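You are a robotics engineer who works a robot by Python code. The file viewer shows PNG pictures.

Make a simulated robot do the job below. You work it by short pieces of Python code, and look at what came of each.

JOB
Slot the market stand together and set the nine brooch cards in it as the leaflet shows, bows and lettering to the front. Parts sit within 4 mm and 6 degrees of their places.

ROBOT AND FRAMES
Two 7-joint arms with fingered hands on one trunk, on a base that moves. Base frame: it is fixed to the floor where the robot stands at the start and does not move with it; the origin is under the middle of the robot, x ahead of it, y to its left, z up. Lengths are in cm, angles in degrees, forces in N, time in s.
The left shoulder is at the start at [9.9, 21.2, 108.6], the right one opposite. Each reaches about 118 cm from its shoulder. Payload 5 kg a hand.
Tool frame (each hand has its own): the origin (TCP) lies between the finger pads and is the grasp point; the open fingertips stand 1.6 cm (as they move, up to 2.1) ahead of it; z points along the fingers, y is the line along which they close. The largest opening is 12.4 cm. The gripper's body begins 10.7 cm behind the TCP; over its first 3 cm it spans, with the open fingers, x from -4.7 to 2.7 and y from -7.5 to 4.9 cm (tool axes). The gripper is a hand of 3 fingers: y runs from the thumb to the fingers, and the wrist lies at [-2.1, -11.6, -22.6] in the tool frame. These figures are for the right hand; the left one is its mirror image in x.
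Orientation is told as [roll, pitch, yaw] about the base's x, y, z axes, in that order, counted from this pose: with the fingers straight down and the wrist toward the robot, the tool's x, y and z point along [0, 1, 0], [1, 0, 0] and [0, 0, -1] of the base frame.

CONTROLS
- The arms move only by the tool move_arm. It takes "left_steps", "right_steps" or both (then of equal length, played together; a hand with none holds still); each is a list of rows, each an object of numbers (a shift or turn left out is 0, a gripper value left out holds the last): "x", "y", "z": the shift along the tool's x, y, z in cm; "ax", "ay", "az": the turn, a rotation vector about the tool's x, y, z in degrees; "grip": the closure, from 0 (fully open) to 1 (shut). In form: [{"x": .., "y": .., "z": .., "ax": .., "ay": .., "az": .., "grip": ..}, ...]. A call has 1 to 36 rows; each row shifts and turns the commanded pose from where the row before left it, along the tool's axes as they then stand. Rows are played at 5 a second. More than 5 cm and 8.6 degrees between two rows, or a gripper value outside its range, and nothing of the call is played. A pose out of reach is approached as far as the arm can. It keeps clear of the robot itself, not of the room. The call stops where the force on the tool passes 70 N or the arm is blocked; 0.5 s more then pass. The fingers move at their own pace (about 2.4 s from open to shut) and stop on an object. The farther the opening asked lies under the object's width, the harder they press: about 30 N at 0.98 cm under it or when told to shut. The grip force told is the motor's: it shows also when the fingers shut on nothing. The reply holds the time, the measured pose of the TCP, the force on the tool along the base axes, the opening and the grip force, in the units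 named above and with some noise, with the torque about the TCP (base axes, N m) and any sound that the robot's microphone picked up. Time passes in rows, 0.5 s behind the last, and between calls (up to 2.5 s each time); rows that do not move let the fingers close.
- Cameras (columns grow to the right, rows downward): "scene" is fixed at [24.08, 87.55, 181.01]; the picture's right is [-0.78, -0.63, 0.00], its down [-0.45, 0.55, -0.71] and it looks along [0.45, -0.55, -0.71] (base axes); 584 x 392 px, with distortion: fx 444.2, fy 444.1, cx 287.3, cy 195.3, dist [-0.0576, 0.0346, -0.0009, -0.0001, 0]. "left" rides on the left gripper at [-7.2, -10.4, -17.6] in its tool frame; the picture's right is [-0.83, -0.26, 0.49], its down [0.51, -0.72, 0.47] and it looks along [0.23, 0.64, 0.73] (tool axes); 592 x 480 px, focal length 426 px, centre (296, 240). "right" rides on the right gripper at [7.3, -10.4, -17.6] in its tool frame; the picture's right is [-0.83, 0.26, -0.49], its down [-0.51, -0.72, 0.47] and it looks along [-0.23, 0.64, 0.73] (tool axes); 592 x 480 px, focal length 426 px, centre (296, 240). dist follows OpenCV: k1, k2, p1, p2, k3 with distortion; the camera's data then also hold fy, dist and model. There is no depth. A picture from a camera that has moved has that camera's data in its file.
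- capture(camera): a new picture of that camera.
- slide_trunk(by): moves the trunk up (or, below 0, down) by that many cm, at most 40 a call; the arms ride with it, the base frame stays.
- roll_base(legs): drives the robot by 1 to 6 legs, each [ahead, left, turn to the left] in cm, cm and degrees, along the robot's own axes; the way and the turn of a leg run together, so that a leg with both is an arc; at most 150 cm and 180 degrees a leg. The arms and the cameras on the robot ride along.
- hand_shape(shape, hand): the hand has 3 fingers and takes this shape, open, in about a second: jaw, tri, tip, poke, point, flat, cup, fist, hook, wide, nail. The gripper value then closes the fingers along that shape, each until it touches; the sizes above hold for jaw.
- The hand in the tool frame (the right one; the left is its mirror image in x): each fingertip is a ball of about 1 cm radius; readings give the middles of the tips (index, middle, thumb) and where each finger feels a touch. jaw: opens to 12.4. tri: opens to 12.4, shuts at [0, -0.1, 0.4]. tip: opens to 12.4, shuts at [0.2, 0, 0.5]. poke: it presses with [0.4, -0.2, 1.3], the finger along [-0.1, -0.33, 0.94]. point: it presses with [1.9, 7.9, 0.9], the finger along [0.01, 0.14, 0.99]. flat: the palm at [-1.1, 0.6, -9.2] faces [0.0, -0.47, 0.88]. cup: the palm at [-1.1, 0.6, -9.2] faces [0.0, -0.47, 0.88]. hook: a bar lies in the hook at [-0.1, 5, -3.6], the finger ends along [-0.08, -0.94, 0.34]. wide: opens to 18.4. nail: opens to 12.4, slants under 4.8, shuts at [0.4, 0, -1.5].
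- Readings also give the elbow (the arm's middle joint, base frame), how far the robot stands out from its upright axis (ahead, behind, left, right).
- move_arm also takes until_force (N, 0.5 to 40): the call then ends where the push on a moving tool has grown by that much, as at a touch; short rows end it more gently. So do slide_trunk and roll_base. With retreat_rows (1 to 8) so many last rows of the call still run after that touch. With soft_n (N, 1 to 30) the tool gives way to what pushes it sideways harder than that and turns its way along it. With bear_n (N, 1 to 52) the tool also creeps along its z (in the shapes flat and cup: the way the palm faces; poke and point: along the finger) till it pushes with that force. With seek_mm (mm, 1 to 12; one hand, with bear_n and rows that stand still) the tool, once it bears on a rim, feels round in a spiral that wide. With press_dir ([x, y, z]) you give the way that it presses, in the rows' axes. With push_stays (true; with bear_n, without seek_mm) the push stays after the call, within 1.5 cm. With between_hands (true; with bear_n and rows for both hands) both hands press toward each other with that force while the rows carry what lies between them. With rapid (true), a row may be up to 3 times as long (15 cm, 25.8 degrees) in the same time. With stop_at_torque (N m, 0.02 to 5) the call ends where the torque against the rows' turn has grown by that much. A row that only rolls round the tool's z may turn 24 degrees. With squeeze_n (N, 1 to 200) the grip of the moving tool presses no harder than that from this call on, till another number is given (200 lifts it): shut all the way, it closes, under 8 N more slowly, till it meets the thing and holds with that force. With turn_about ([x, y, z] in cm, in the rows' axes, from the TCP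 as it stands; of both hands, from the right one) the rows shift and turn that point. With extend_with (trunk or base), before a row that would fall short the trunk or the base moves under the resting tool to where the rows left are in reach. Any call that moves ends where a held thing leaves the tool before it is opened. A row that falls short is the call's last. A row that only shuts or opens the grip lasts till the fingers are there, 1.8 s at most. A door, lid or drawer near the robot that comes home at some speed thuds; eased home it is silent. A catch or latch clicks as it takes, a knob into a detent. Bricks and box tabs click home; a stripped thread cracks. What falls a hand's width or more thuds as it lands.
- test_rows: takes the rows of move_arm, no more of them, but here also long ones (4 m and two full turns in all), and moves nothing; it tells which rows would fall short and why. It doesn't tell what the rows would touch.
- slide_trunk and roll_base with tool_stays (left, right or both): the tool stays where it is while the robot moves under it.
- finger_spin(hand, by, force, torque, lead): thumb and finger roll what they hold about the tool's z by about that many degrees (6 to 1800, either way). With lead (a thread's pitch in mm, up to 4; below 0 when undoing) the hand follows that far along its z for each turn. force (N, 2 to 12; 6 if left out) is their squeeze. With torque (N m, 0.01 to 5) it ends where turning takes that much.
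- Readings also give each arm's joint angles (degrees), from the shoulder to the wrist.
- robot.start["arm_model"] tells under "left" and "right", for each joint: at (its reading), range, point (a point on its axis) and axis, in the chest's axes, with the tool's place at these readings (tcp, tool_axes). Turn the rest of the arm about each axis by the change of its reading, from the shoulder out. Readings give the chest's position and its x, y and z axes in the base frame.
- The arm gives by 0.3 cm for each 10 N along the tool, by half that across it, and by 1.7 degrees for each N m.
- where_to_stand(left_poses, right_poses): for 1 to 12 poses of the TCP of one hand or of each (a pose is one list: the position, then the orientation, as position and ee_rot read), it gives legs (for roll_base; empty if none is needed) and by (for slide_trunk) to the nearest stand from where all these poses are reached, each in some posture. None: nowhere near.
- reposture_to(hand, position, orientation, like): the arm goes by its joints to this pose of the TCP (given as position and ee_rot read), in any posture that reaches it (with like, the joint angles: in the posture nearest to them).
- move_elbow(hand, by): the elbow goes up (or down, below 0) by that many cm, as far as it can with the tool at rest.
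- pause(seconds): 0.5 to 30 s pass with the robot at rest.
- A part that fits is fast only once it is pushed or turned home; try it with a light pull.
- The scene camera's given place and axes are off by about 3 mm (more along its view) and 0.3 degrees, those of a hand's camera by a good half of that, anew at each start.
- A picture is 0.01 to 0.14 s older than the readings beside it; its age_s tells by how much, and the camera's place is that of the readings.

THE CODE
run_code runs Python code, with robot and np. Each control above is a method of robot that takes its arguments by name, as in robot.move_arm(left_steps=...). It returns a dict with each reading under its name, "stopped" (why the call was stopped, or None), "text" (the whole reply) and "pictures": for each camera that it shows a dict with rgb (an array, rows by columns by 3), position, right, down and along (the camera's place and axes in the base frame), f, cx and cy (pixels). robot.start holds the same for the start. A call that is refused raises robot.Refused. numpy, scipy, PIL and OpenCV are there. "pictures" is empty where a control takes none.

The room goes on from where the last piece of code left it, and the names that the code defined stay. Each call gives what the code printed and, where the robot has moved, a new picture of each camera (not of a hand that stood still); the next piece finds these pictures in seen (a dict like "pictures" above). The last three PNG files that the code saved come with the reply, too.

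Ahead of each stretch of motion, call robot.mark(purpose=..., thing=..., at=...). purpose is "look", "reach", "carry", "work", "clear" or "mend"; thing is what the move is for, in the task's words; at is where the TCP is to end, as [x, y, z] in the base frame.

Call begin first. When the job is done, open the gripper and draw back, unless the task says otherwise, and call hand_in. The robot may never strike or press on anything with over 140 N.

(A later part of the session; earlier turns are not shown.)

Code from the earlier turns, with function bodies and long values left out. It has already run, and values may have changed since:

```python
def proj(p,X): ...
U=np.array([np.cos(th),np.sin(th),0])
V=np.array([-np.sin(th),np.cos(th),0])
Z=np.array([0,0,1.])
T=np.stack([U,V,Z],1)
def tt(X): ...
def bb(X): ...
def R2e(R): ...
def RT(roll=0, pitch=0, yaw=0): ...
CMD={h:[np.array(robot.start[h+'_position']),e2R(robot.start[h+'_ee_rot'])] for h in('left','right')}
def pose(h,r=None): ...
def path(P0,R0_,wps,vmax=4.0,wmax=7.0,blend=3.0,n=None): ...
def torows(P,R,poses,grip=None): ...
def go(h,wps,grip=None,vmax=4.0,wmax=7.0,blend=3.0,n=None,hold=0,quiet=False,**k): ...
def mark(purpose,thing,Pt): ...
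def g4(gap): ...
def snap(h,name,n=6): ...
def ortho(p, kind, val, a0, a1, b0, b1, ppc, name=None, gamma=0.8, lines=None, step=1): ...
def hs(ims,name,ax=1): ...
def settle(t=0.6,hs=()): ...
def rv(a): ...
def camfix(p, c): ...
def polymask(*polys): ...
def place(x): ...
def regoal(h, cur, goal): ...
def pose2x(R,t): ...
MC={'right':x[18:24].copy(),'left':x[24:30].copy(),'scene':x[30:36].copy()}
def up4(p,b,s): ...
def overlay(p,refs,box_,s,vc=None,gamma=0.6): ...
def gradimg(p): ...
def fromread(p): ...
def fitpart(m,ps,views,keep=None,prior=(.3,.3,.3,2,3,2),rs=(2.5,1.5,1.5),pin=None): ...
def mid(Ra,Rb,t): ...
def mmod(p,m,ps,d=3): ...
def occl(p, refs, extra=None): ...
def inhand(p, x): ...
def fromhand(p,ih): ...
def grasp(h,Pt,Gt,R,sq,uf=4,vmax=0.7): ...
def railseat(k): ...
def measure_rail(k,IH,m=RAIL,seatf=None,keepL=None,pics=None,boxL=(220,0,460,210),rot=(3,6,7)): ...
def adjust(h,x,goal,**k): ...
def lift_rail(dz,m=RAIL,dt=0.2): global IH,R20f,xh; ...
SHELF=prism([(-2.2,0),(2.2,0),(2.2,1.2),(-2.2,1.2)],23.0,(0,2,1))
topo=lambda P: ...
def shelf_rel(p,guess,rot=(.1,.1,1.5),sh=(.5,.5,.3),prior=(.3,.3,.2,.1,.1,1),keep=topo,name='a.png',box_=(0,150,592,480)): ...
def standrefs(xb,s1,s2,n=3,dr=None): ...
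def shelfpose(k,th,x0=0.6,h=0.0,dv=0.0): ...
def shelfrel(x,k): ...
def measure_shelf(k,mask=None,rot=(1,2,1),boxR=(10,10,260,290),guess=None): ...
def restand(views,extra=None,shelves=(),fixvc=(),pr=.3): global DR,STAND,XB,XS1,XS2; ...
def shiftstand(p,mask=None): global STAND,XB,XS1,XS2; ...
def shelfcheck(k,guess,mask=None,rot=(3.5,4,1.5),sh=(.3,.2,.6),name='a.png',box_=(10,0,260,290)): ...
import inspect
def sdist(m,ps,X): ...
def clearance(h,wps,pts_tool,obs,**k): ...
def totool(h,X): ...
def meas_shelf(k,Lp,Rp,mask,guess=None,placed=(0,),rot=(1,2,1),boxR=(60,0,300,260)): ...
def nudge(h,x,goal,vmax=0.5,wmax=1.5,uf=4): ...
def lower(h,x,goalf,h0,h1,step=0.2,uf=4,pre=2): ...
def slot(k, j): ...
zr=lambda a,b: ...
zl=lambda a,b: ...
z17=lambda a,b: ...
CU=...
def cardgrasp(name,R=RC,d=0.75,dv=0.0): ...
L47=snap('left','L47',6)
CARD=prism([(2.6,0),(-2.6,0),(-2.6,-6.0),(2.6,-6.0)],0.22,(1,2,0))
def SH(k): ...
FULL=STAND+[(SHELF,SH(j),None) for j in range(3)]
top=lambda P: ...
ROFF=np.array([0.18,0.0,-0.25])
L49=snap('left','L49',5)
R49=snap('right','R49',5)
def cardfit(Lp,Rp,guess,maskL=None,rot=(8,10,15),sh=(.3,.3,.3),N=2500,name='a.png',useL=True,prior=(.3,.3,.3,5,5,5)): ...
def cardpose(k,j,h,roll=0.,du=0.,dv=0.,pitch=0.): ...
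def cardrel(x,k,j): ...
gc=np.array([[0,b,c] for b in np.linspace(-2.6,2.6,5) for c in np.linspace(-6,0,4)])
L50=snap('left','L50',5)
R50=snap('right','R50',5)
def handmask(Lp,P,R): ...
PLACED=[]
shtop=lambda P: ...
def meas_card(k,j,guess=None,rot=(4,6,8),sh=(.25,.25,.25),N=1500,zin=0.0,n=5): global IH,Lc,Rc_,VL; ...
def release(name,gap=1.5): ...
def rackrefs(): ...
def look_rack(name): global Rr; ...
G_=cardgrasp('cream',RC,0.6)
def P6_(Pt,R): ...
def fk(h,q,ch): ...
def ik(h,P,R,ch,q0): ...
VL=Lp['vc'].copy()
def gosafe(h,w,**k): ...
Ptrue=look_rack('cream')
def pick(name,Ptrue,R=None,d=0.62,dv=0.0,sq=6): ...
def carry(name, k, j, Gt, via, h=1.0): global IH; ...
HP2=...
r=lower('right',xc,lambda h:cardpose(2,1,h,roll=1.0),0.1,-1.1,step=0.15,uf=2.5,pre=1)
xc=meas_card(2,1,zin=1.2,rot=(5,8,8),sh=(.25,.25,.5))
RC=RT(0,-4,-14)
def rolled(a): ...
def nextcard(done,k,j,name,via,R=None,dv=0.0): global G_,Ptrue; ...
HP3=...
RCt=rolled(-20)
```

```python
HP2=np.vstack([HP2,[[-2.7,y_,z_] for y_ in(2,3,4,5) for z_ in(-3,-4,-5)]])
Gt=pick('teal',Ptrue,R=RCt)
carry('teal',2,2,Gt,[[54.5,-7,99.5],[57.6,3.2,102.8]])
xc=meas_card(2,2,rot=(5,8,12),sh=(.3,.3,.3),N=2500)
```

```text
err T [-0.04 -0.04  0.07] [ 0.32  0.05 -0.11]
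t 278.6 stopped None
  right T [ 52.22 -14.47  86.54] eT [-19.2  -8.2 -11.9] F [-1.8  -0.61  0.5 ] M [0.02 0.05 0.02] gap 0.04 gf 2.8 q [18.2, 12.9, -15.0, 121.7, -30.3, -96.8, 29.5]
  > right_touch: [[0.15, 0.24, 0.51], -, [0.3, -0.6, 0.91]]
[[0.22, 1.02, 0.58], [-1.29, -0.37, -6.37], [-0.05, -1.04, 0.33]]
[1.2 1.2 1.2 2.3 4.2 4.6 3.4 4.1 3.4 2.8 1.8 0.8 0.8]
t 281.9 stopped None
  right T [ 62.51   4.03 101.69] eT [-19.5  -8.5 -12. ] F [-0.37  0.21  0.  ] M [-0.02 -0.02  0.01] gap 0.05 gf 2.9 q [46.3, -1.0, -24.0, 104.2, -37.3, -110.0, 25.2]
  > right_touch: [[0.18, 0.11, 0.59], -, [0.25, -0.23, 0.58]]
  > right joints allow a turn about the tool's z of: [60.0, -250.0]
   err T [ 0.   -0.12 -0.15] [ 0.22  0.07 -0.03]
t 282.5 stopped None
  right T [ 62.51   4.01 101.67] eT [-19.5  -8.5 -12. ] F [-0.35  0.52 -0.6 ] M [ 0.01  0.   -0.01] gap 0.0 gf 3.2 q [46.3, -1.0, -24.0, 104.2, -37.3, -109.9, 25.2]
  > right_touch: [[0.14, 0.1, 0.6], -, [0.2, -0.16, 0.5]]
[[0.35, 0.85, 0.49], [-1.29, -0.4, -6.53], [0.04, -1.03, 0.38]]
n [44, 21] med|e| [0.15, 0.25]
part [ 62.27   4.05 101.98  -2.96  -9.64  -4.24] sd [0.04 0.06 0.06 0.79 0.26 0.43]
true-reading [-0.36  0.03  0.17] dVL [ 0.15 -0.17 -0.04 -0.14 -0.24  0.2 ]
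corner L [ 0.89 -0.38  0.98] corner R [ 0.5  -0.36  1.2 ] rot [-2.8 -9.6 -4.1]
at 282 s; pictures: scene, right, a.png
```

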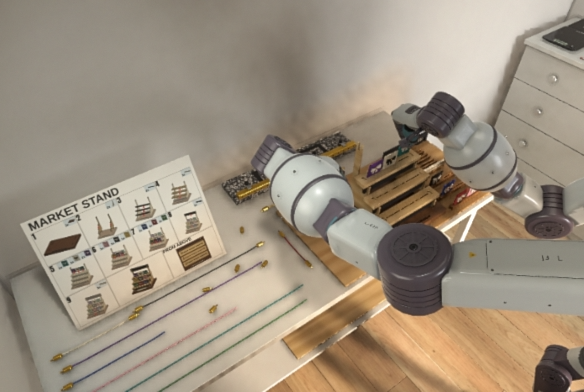

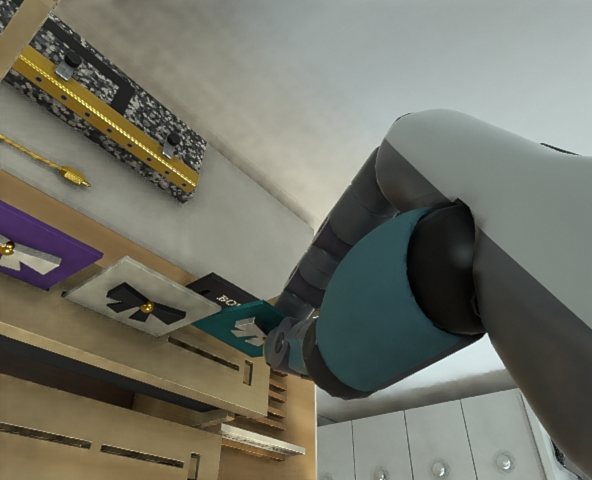

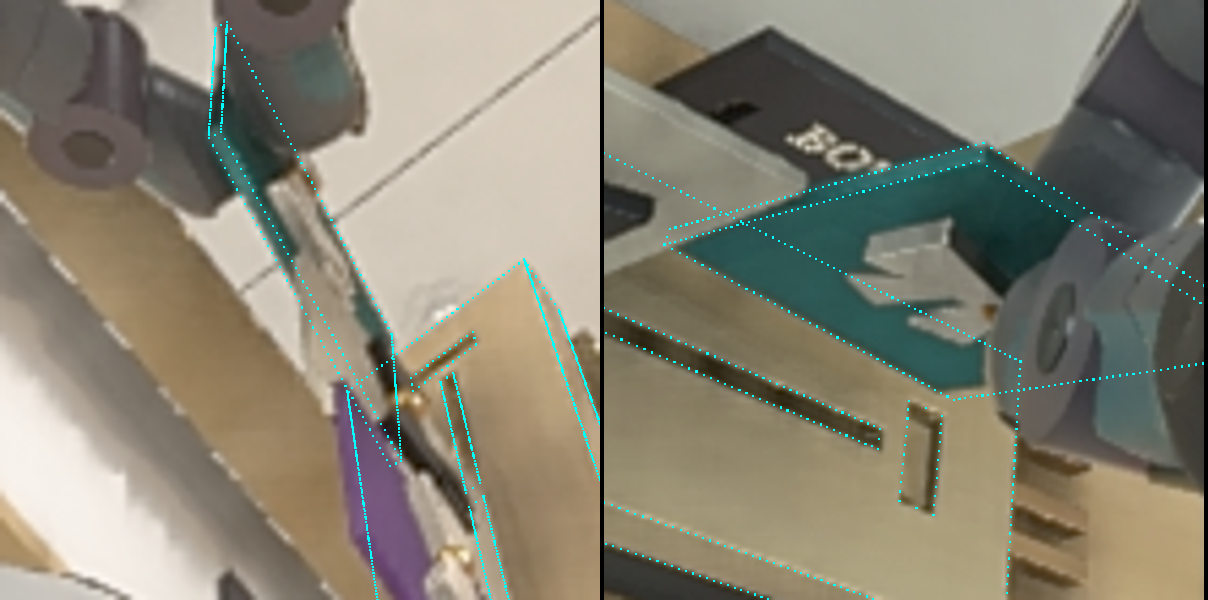

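```python
src=inspect.getsource(meas_card).replace("mLc|=mmod(Lp,m,ps,3)","mLc|=mmod(Lp,m,ps,3); mRc|=mmod(Rp,m,ps,3)").replace("dict(p=Rp,sil=True,","dict(p=Rp,sil=True,mask=mRc,")
SRC_MC=src; exec(src)
r=robot.move_arm(right_steps=[{'grip':1.0}],squeeze_n=8); r=settle(0.6,('right',)); print(r['right_fingertips'])
xc=meas_card(2,2,rot=(5,12,12),sh=(.3,.3,.3),N=3000)
```

```text
t 283.5 stopped None
  right T [ 62.51   4.01 101.68] eT [-19.5  -8.5 -12. ] F [-0.16  1.31 -0.4 ] M [ 0.   -0.05  0.  ] gap 0.0 gf 3.7 q [46.3, -1.0, -24.0, 104.2, -37.3, -110.0, 25.2]
  > right_touch: [[0.32, 0.12, 0.64], -, [0.28, -0.17, 0.51]]
[[0.43, 0.92, 0.48], [-1.29, -0.4, -6.53], [0.0, -0.95, 0.42]]
n [40, 22] med|e| [0.06, 0.2]
part [ 62.23   4.22 102.07  -0.98  -9.18  -3.31] sd [0.04 0.06 0.06 0.52 0.27 0.32]
true-reading [-0.41  0.13  0.26] dVL [ 0.15 -0.17 -0.04 -0.15 -0.23  0.2 ]
corner L [0.76 0.01 1.14] corner R [0.47 0.02 1.19] rot [-0.9 -9.1 -3.2]
at 284 s; pictures: scene, a.png
```

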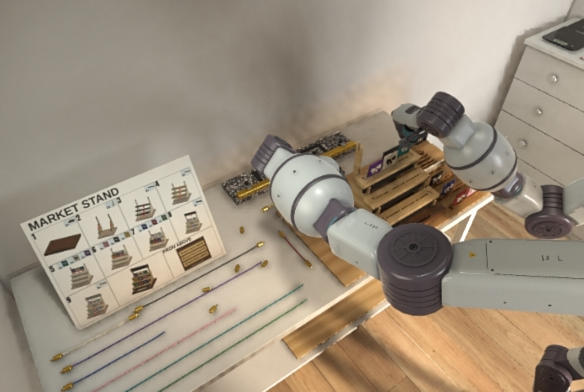

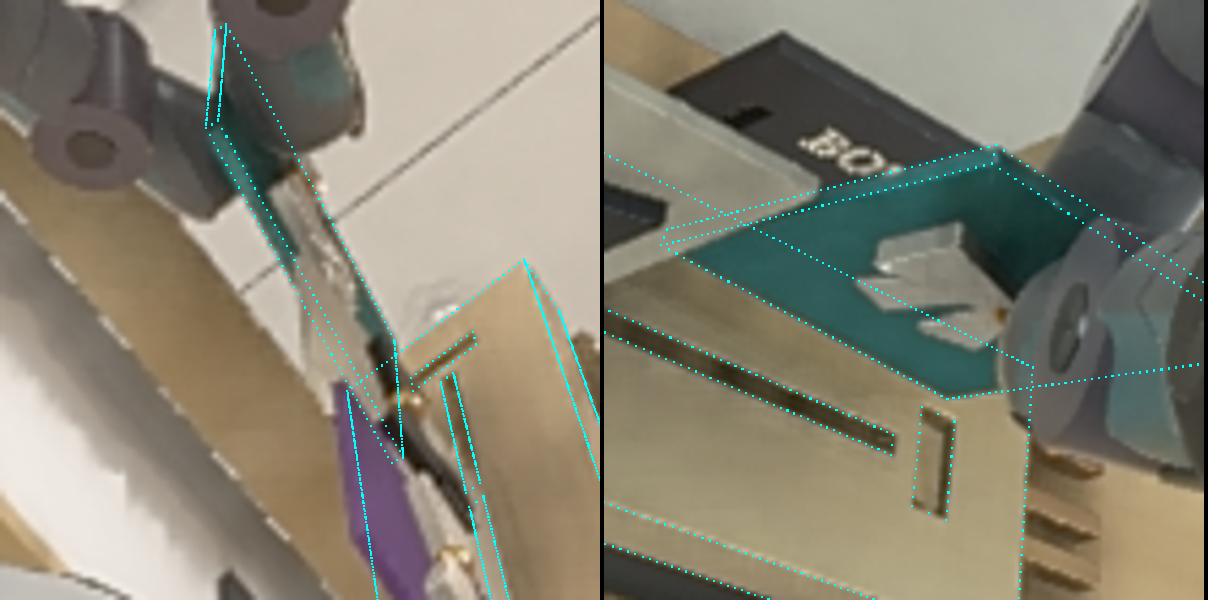

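```python
Ps,Rs_=regoal('right',place(xc),cardpose(2,2,-1.0))
X=(np.vstack([HP2,HP3])@Rs_.T+Ps)@T-[0.3,0,0]; print('post',sdist(*FULL[1][:2],X).min(), R2e(T.T@Rs_))
r=nudge('right',xc,cardpose(2,2,0.4),vmax=0.4,wmax=2.5,uf=3)
xc=meas_card(2,2,rot=(4,8,8))
```

```text
post 0.8271268279983182 [-20.27   0.61  -8.76]
t 285.2 stopped None
  right T [ 62.82   3.94 101.09] eT [-20.2   0.6  -8.9] F [ 0.17  0.15 -0.2 ] M [0.01 0.05 0.04] gap 0.0 gf 3.7 q [49.3, -0.9, -21.3, 101.0, -29.7, -113.9, 20.6]
  > right_touch: [[0.26, 0.1, 0.52], -, [0.27, -0.22, 0.46]]
  > right joints allow a turn about the tool's z of: [60.0, -240.0]
   err T [ 0.04 -0.1  -0.01] [ 0.28  0.06 -0.2 ]
n [40, 29] med|e| [0.14, 0.22]
part [ 62.73   3.94 101.51   0.71   0.08  -0.63] sd [0.04 0.06 0.06 0.61 0.27 0.34]
true-reading [-0.13 -0.15  0.21] dVL [ 0.17 -0.16 -0.01 -0.12 -0.24  0.22]
corner L [ 0.17 -0.06  0.56] corner R [ 0.13 -0.06  0.49] rot [ 0.8  0.2 -0.5]
at 286 s; pictures: scene, right, a.png
```

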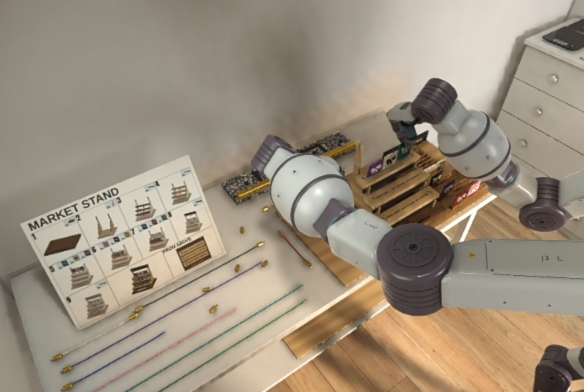

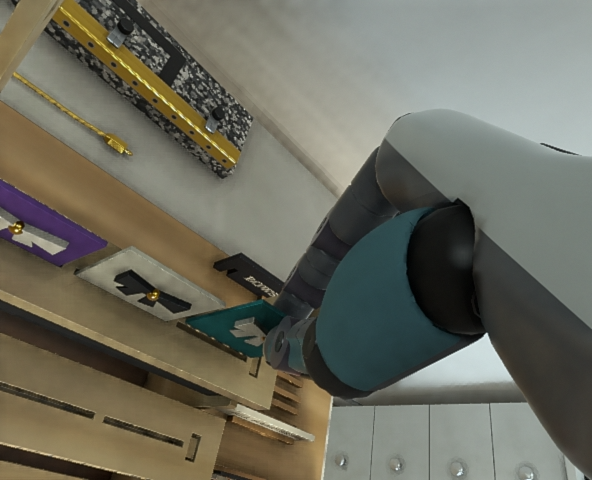

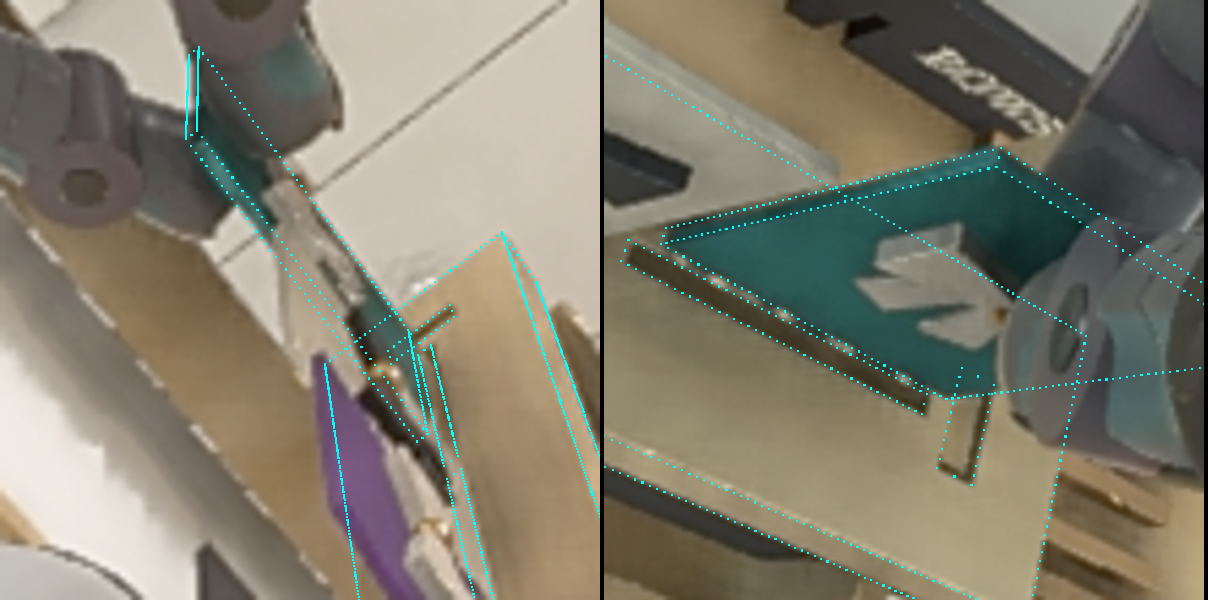

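```python
r=nudge('right',xc,cardpose(2,2,0.2,roll=0.4),vmax=0.25,wmax=1.5,uf=3)
xc=meas_card(2,2,rot=(3,4,4))
```

```text
t 286.9 stopped None
  right T [ 62.65   4.   100.74] eT [-21.    0.4  -8.5] F [0.43 0.33 0.6 ] M [-0.01 -0.01  0.  ] gap 0.0 gf 3.3 q [48.9, -0.8, -21.8, 101.0, -30.1, -113.7, 20.5]
  > right_touch: [[0.26, 0.17, 0.62], -, [0.21, -0.16, 0.45]]
  > right joints allow a turn about the tool's z of: [60.0, -240.0]
   err T [ 0.04 -0.14 -0.04] [-0.12  0.14 -0.3 ]
n [42, 28] med|e| [0.36, 0.16]
part [ 62.61   3.94 100.94   2.74   0.14  -1.16] sd [0.04 0.06 0.07 0.57 0.34 0.39]
true-reading [-0.15 -0.04  0.23] dVL [ 0.13 -0.16 -0.01 -0.12 -0.21  0.24]
corner L [0.07 0.15 0.1 ] corner R [-0.03  0.15 -0.16] rot [ 2.9  0.2 -1. ]
at 287 s; pictures: scene, right, a.png
```

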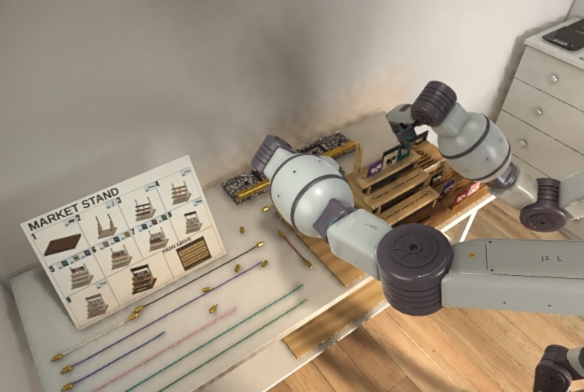

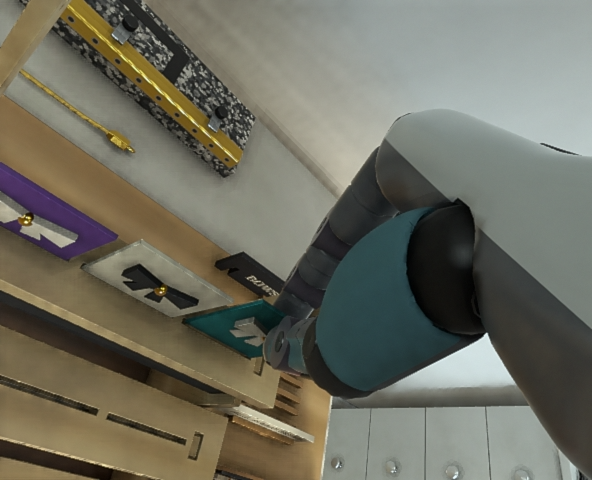

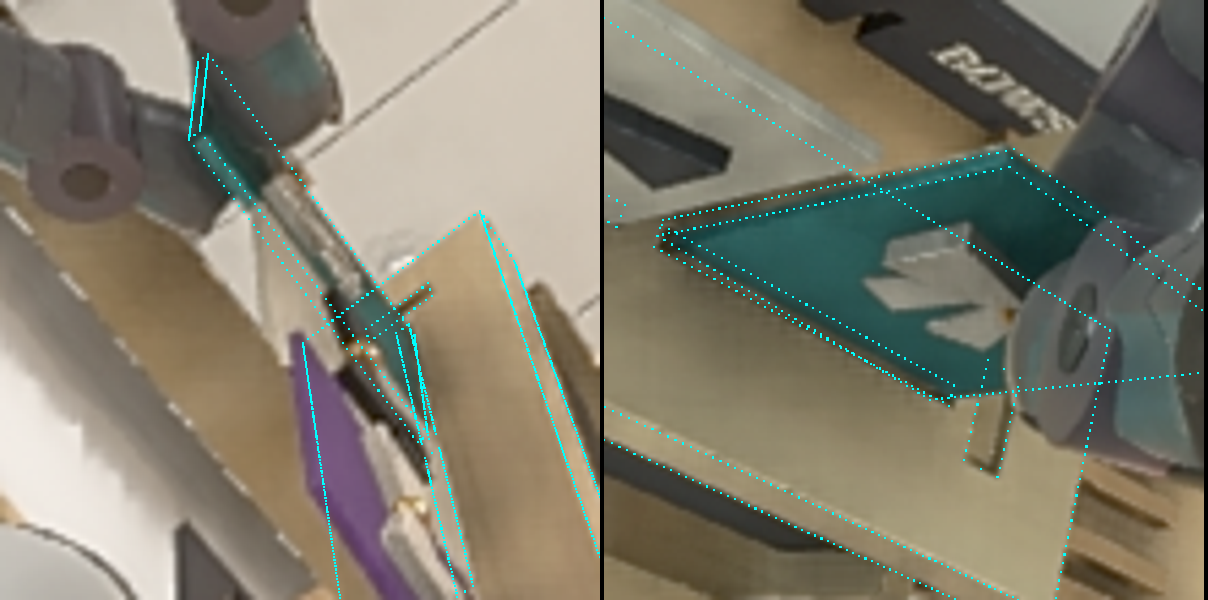

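```python
g0=cardpose(2,2,0.18,roll=0.0,dv=-0.07)
vs=[dict(p=Rc_,sil=True,mask=polymask([(150,300),(183,316),(240,303),(240,290),(150,280)])),dict(p=Lc,sil=True,mask=mmod(Lc,CARD,PLACED[1],3)|mmod(Lc,CARD,PLACED[0],3),keep=lambda P:(P[:,2]<-2.6)|(P[:,1]>2.5))]
x_,tms=fitpart(CARD,g0,vs,prior=(.1,.1,.05,.5,1,1),rs=(1.2,1.0)); cardrel(x_,2,2)
hs([up4(Rc_,(170,290,280,370),8),overlay(Rc_,[(CARD,place(x_),None),(SHELF,SH(2),None)],(170,290,280,370),8,Rc_['vc'],0.7)],'a.png')
```

```text
n [51, 22] med|e| [0.15, 0.18]
part [ 62.6    4.04 101.15  -0.38   0.15  -0.07] sd [0.03 0.04 0.04 0.36 0.23 0.33]
corner L [ 0.01 -0.08  0.16] corner R [ 0.01 -0.08  0.18] rot [-0.3  0.2  0. ]
at 287 s; pictures: a.png
```

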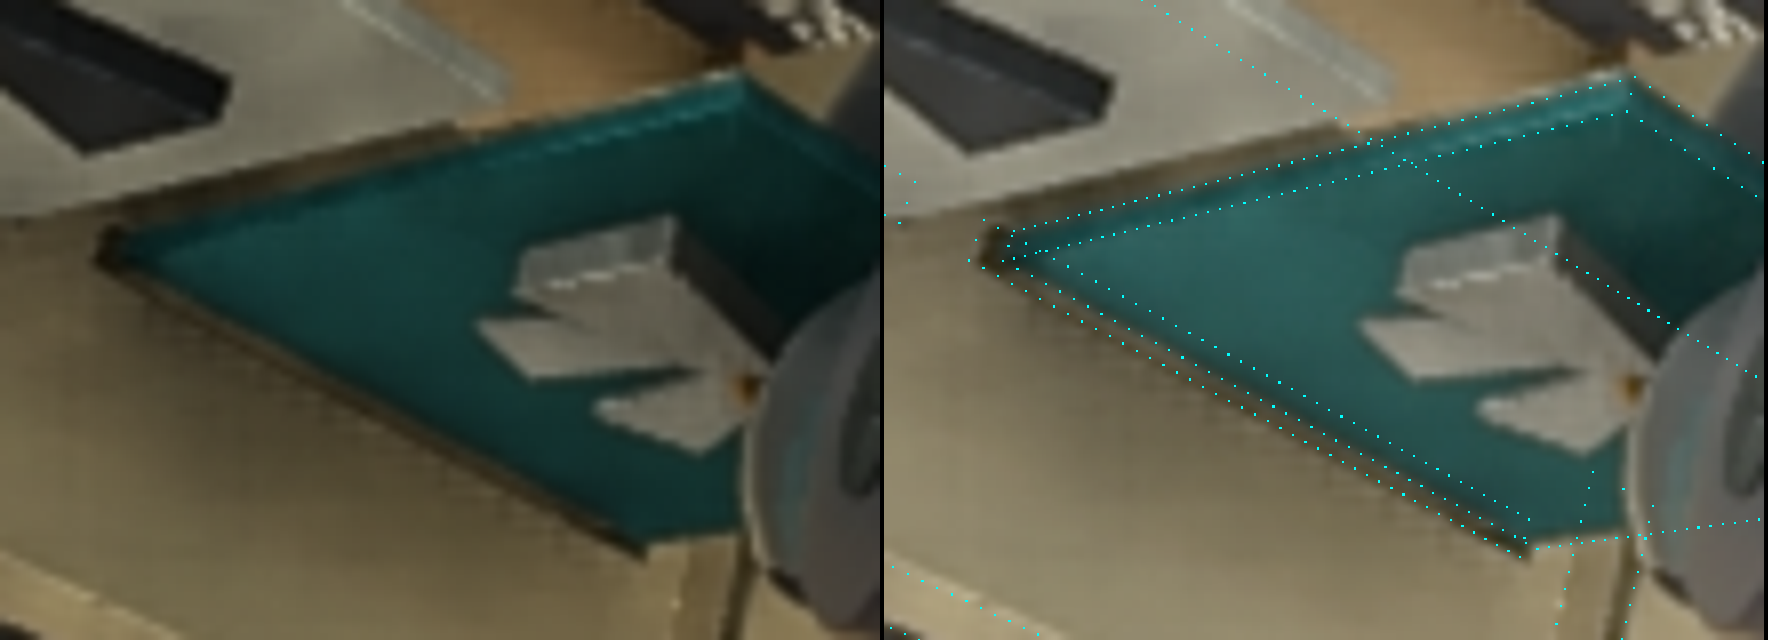

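```python
IH=inhand(Rc_,x_)
r=lower('right',x_,lambda h:cardpose(2,2,h,dv=0.01),0.14,-1.08,step=0.15,uf=2.5,pre=1)
print(r['right_fingertips'])
def incheck(k,j):
    Rp=snap('right','Rc',4); Lp=snap('left','Lc',3); Rp['vc']=Rc_['vc']
    b=(170,280,300,385); px=proj(camfix(Lp,MC['left']+VL),bb(slot(k,j)+[0,0,2.5]))[0]; x0=int(np.clip(px[0]-55,0,482)); y0=int(np.clip(px[1]-50,0,380))
    hs([up4(Lp,(x0,y0,x0+110,y0+100),5.5),overlay(Rp,[(CARD,fromhand(Rp,IH),None)],b,5.3,Rp['vc'],0.7)],'a.png')
incheck(2,2)
```

```text
t 289.6 stopped None
  right T [62.6   3.92 99.58] eT [-20.5   0.   -8.5] F [-0.37  0.21  1.4 ] M [ 0.01  0.02 -0.01] gap 0.0 gf 4.3 q [47.9, -0.8, -21.7, 100.9, -30.0, -112.3, 21.3]
  > right_touch: [[0.27, 0.03, 0.62], -, [0.18, -0.24, 0.51]]
  > right joints allow a turn about the tool's z of: [60.0, -240.0]
t 290.1 stopped None
  right T [62.59  3.92 99.55] eT [-20.5   0.   -8.5] F [-0.16  0.58  2.2 ] M [0.02 0.03 0.  ] gap 0.0 gf 6.4 q [47.8, -0.8, -21.7, 100.9, -30.0, -112.3, 21.3]
  > right_touch: [[0.25, 0.09, 0.61], -, [0.26, -0.24, 0.54]]
TCP - seated [-0.03 -0.13 -1.  ]
[[0.38, 0.85, 0.49], [-1.29, -0.36, -6.81], [-0.01, -0.95, 0.32]]
at 290 s; pictures: scene, right, a.png
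```

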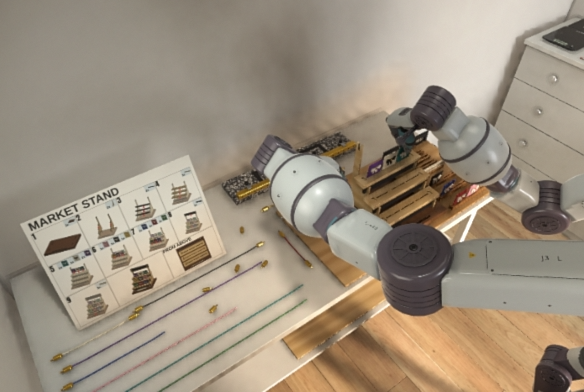

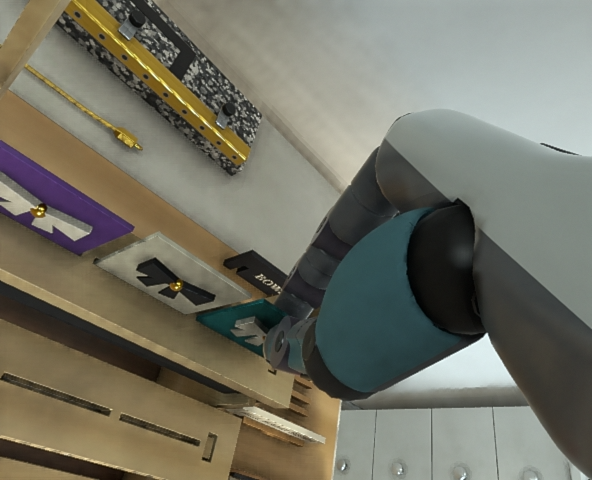

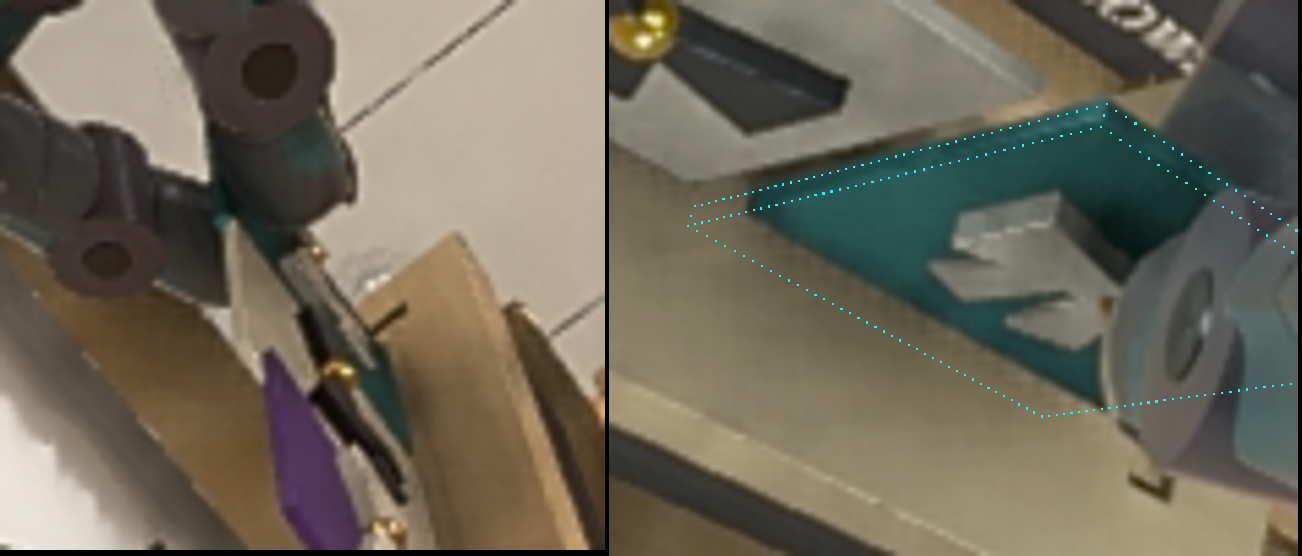

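```python
c=camfix(L50,MC['left']+L47['vc']); Pt_=tt(R50['tcp'][0])+[-0.23,0.07,0.16]; print(Pt_)
im1=ortho(c,'v',15.6,56,70,98,110,60,step=1)
c=camfix(L49,MC['left']+L47['vc']); print(tt(R49['tcp'][0])+[-0.17,-0.05,0.2])
c=camfix(L47,MC['left']+L47['vc']); im2=ortho(c,'v',-14.8,51,65,86.3,98.3,60,step=1)
hs([im1,im2],'a.png')
```

```text
[ 62.2   15.82 101.81]
[ 56.99 -14.55  93.7 ]
at 290 s; pictures: a.png
```

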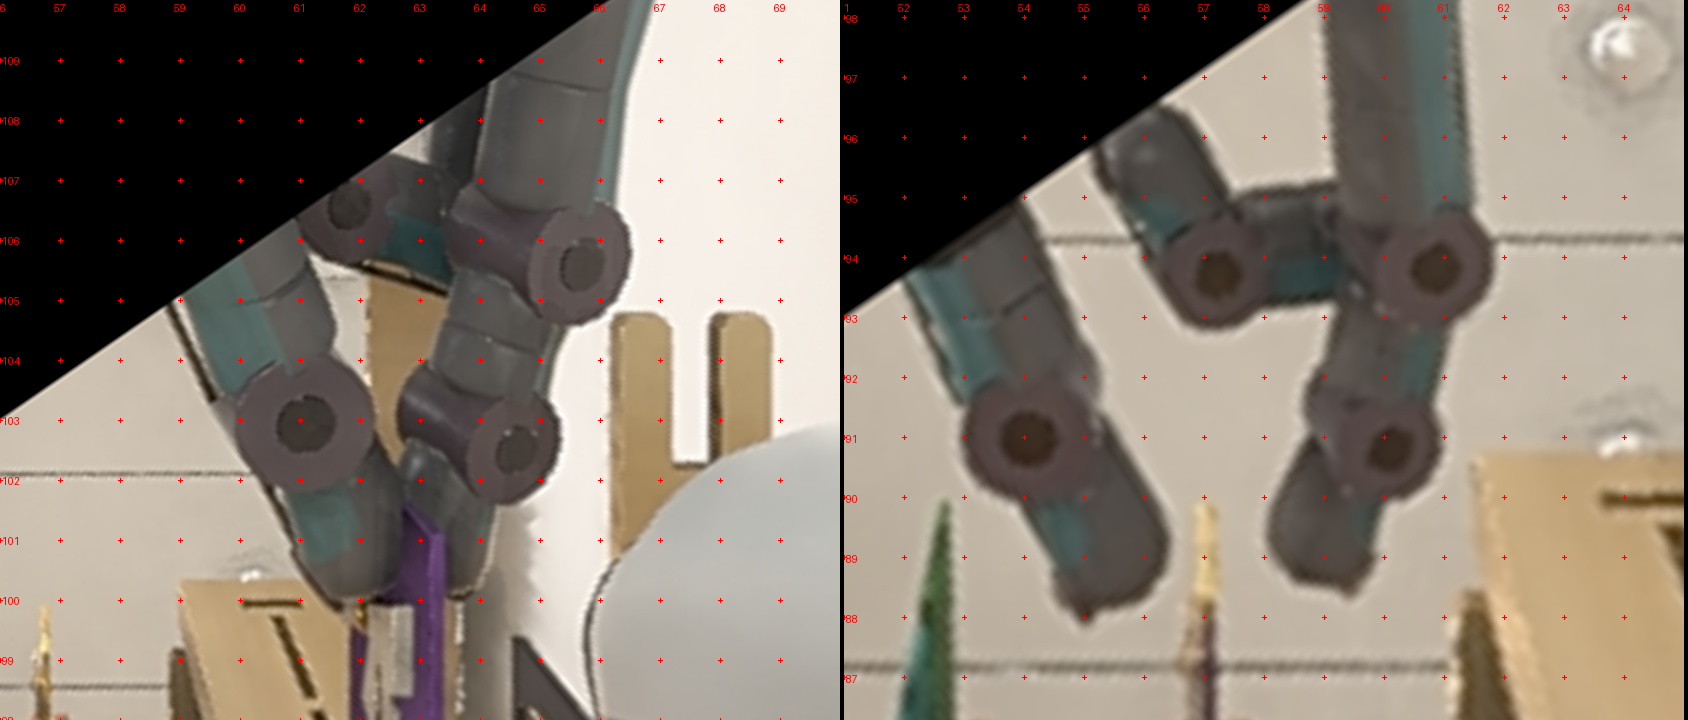

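```python
def handballs(gap):
    s=(gap-1.5)/2
    return np.array([[0.25,1.63+s,0.52,1.05],[0.3,2.9+0.8*s,-1.4,1.2],[0.3,4.0+0.55*s,-4.2,1.2],[0.3,4.3,-7,1.2],[-1.6,4.0,-4.2,1.2],[-1.4,0.7,-4.3,1.1],
                     [0,-1.7-s,0.6,1.15],[0,-2.8-0.8*s,-1.4,1.3],[0,-4,-4.5,1.3]])
def clear2(w,B,obs,**k):
    ps=path(*CMD['right'],w,**k); ps=[tuple(CMD['right'])]+ps; out=[]
    for (P0,R0_),(P1,R1_) in zip(ps[:-1],ps[1:]):
        m_=9
        for a in(0.33,0.67,1):
            P=P0+(P1-P0)*a; R=mid(R0_,R1_,a); X=(B[:,:3]@R.T+P)@T-ROFF
            m_=min(m_,min((sdist(m,q,X)-B[:,3]).min() for m,q in obs))
        out.append(m_)
    return np.round(out,1)
def allobs(): return [(m,ps) for m,ps,kp in FULL[1:]]+[(CARD,ps) for ps in PLACED]+[(m,ps) for m,ps,kp in rackrefs()]
def nextcard(done,k,j,name,via,R=None,dv=0.0,gap=0.8,d=0.42):
    global Ptrue,G_
    R=RC if R is None else R
    Pc,Rc=CMD['right']; G_=cardgrasp(name,R,d,dv); nv=len(via)
    w=[(Pc+Z*4.2,Rc)]+[(bb(x),mid(Rc,R,(i+1)/nv)) for i,x in enumerate(via)]+[(bb(G_+[0,0,4.2]),R),(bb(G_+[0,0,2.6]),R)]
    cl=clear2(w,handballs(gap),allobs(),vmax=3.8,blend=2); cl2=clear2(w,handballs(gap),[(CARD,cardpose(k,j,-1.0))],vmax=3.8,blend=2); print(cl,cl2[:5]); assert cl.min()>0.05
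    ps=path(*CMD['right'],w,vmax=3.8,blend=2); gr=[g4(gap)]*4+[g4(1.6)]*(len(ps)-4)
    t_=robot.test_rows(right_steps=torows(*CMD['right'],ps)[:36])['text']; assert 'every row is in reach' in t_,t_[:400]
    release(done+' card',gap); PLACED.append(cardpose(k,j,-1.0))
    mark('reach',name+' card',G_)
    r=go('right',w,grip=gr,vmax=3.8,blend=2); settle(0.5,('right',))
    Ptrue=look_rack(name)
nextcard('teal',2,2,'pink',[[56,3,103],[49.5,-10,96]],gap=1.2)
```

```text
[1.6 1.7 2.3 3.  4.7 6.1 6.9 7.8 6.3 3.8 2.1 1.2] [0.2 0.5 1.7 2.9 4.6]
open 1.18 [ 0.19  0.05 -0.9 ]
t 294.5 stopped None
  right T [ 47.21 -14.32  89.47] eT [  0.1  -3.8 -14. ] F [-0.47 -0.55  0.4 ] M [ 0.03 -0.    0.01] gap 1.48 gf 0.0 q [11.4, 14.0, -6.3, 134.0, -12.0, -96.0, 36.5]
  > right joints allow a turn about the tool's z of: [80.0, -280.0]
   err T [-0.05  0.18  0.07] [0.15 0.17 0.01]
t 295.1 stopped None
  right T [ 47.2  -14.31  89.44] eT [  0.1  -3.8 -14. ] F [ 0.51  0.04 -0.3 ] M [-0.02  0.02 -0.04] gap 1.48 gf 0.0 q [11.4, 14.0, -6.2, 134.0, -12.0, -95.9, 36.5]
n [90, 89, 0, 34, 93, 0, 252, 101, 82] med|e| [0.17, 0.33, None, 0.27, 0.41, None, 0.18, 0.43, 0.57]
score 0.79 vc [ 0.07 -0.15 -0.21 -0.31  0.06 -0.22] true [ 46.98 -14.3   89.91] [  0.02  -3.42 -14.19] true-reading [-0.22  0.01  0.47]
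at 295 s; pictures: scene, right, a.png
```

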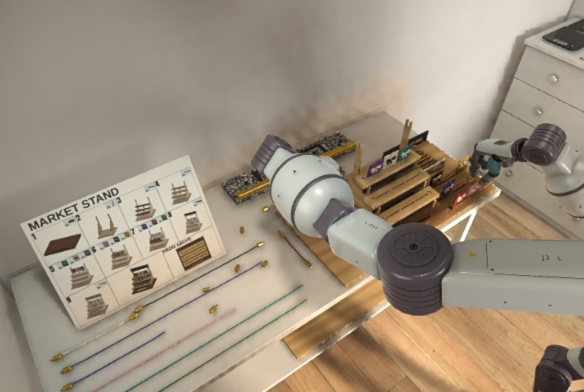

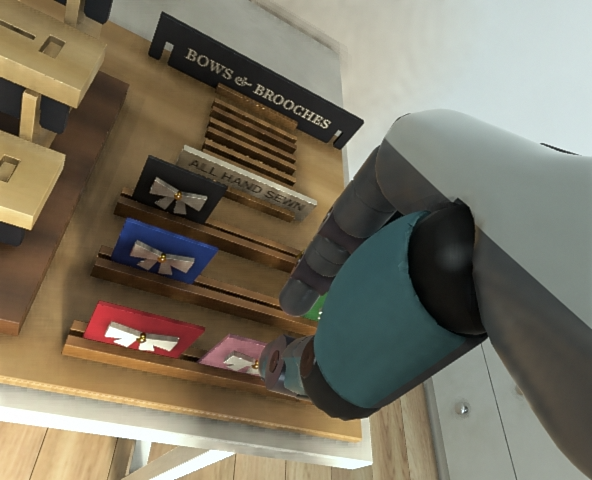

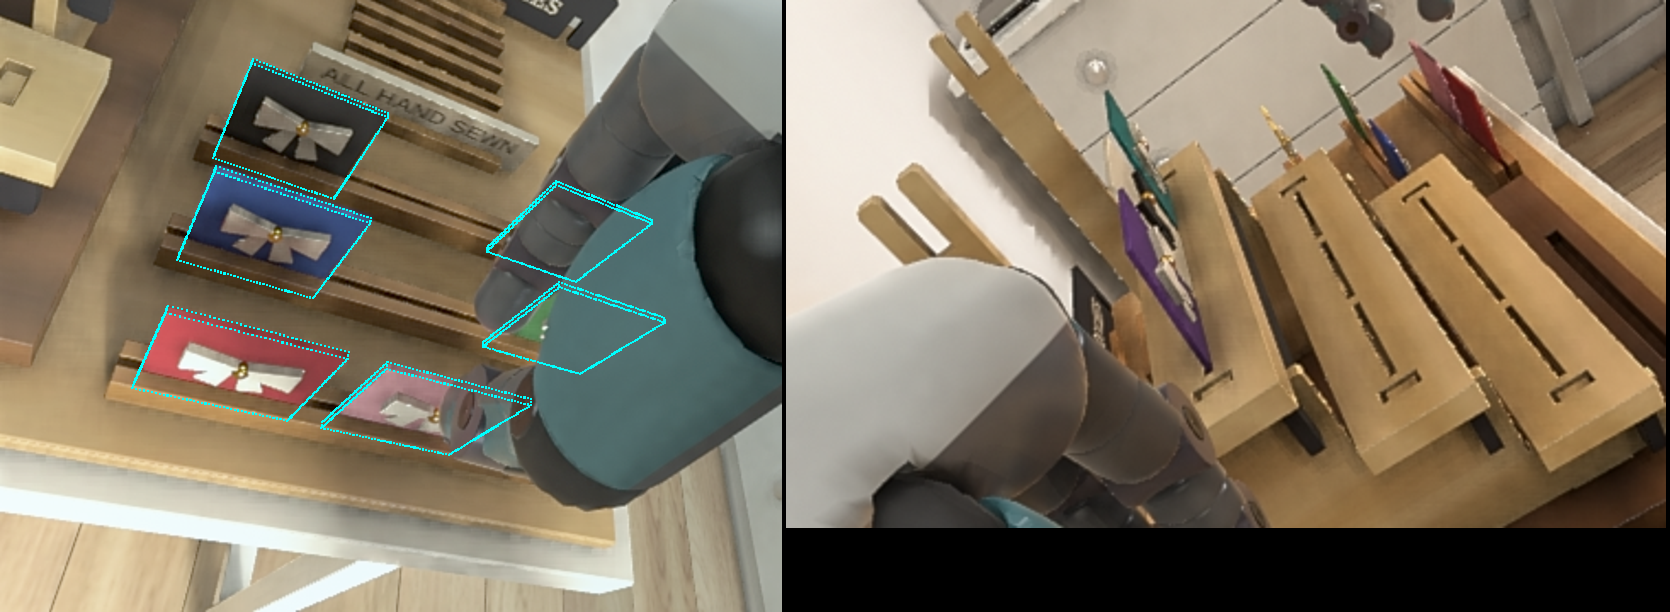

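```python
def carry(name,k,j,Gt,via,h=1.0,up_=7.4):
    global IH
    Pc,Rc=CMD['right']; P,R=pose('right'); u,v=CU[name]
    cur=(np.eye(3),np.array([u,v,87.0])+tt(P)-Gt); Ph,Rh=regoal('right',cur,cardpose(k,j,h)); Rh=Rh@R.T@Rc; Ph=Ph+bb(ROFF)
    Rp=snap('right','tmpR',1); Rp=fromread(Rp); Rp['vc']=np.zeros(6); IH=inhand(Rp,pose2x(*cur))
    w=[(Pc+Z*up_,Rc)]+[(bb(x),Rh) for x in via]+[(Ph+Z*1.3-U*0.4,Rh),(Ph,Rh)]
    pt=totool('right',gc@cur[0].T+cur[1]); B=np.vstack([np.c_[pt,np.full(len(pt),0.11)],handballs(-0.3)])
    cl=clear2(w,B,allobs(),vmax=3.2,blend=2.5); print(cl)
    assert cl.min()>0.4
    mark('carry',name+' card',tt(Ph)-[0,0,h+1.0])
    r=gosafe('right',w,vmax=3.2,blend=2.5); r=settle(0.6,('right',)); print(r['right_fingertips'])
Gt=pick('pink',Ptrue-[0,0,0.08],d=0.42)
carry('pink',1,2,Gt,[[52,-5,98.5]])
xc=meas_card(1,2,rot=(5,10,12),sh=(.3,.3,.3),N=3000)
```

```text
err T [ 0.09 -0.12 -0.06] [0.15 0.17 0.01]
t 298.4 stopped None
  right T [ 47.4  -14.83  86.55] eT [  0.1  -3.7 -14. ] F [-0.78  0.2  -0.6 ] M [-0.01  0.02 -0.01] gap 0.42 gf 5.9 q [9.1, 14.0, -6.0, 131.4, -12.3, -91.4, 37.5]
  > right_touch: [[0.15, 0.12, 0.45], -, [0.22, -0.61, 0.89]]
[[0.42, 0.83, 0.48], [-1.23, -0.43, -6.71], [0.08, -1.16, 0.31]]
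[1.4 1.4 1.2 1.  2.5 4.1 4.  2.7 2.  2.  1.7 0.9]
t 301.3 stopped None
  right T [57.77  4.07 97.94] eT [  0.1  -3.8 -14. ] F [ 0.19  0.05 -0.7 ] M [-0.02  0.02  0.02] gap 0.5 gf 6.1 q [38.3, 5.0, -22.0, 115.7, -18.9, -107.4, 41.4]
  > right_touch: [[0.16, 0.04, 0.47], -, [0.24, -0.26, 0.46]]
  > right joints allow a turn about the tool's z of: [60.0, -260.0]
   err T [0.07 0.08 0.15] [0.26 0.25 0.13]
t 301.9 stopped None
  right T [57.76  4.06 97.94] eT [  0.2  -3.8 -14. ] F [-1.03  0.34 -0.3 ] M [ 0.02 -0.02  0.  ] gap 0.5 gf 5.6 q [38.3, 5.1, -22.0, 115.7, -18.9, -107.4, 41.4]
  > right_touch: [[0.24, 0.07, 0.33], -, [0.22, -0.26, 0.41]]
[[0.4, 0.84, 0.44], [-1.31, -0.17, -7.13], [-0.07, -1.1, 0.27]]
n [46, 48] med|e| [0.04, 0.27]
part [57.68  4.15 98.26 -1.94 -4.47 -0.73] sd [0.05 0.03 0.06 0.44 0.25 0.79]
true-reading [-0.21 -0.14  0.16] dVL [ 0.01 -0.15 -0.07 -0.13 -0.08  0.16]
corner L [ 0.59 -0.14  1.2 ] corner R [ 0.53 -0.14  1.37] rot [-1.8 -4.4 -0.6]
at 302 s; pictures: scene, right, a.png
```

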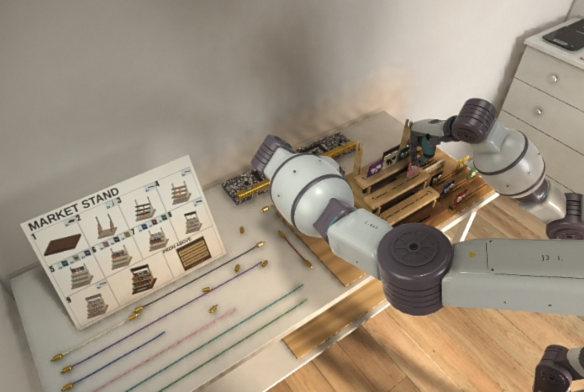

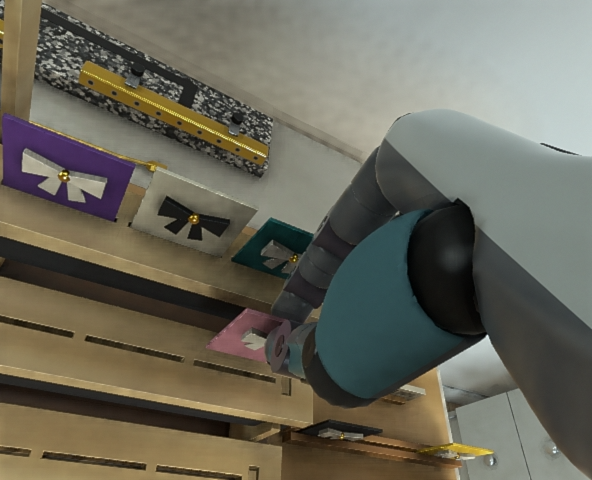

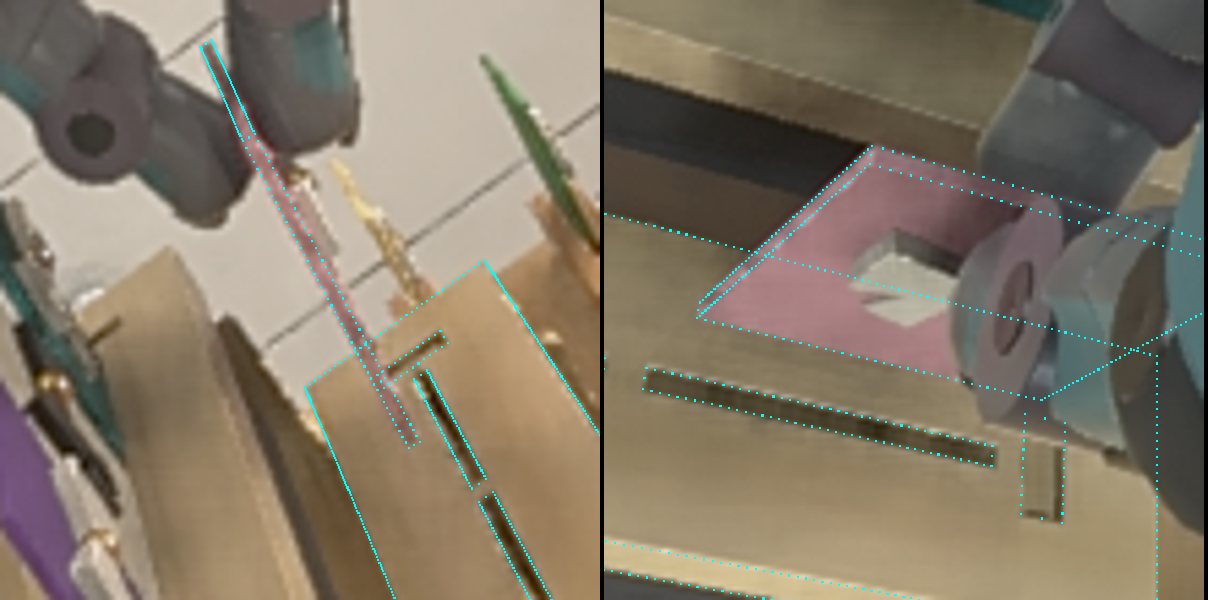

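```python
r=nudge('right',xc,cardpose(1,2,0.3,pitch=-3),vmax=0.45,wmax=1.5,uf=3)
xc=meas_card(1,2,rot=(3,4,5))
```

```text
t 303.2 stopped None
  right T [57.27  3.87 96.9 ] eT [  1.2  -1.9 -13.6] F [-0.09 -0.44  0.3 ] M [-0.01  0.02  0.03] gap 0.32 gf 5.7 q [37.0, 4.9, -20.7, 116.1, -17.1, -106.8, 41.4]
  > right_touch: [[0.21, 0.04, 0.53], -, [0.22, -0.28, 0.35]]
  > right joints allow a turn about the tool's z of: [50.0, -260.0]
   err T [-0.01 -0.07  0.09] [-0.03  0.44 -0.08]
n [47, 57] med|e| [0.12, 0.21]
part [57.25  3.98 97.16 -0.84 -1.76 -2.72] sd [0.03 0.03 0.05 0.48 0.26 0.43]
true-reading [-0.25 -0.09  0.2 ] dVL [ 0.01 -0.14 -0.06 -0.12 -0.07  0.15]
corner L [-0.03 -0.2   0.14] corner R [-0.27 -0.19  0.21] rot [-0.7 -1.7 -2.6]
at 304 s; pictures: scene, right, a.png
```

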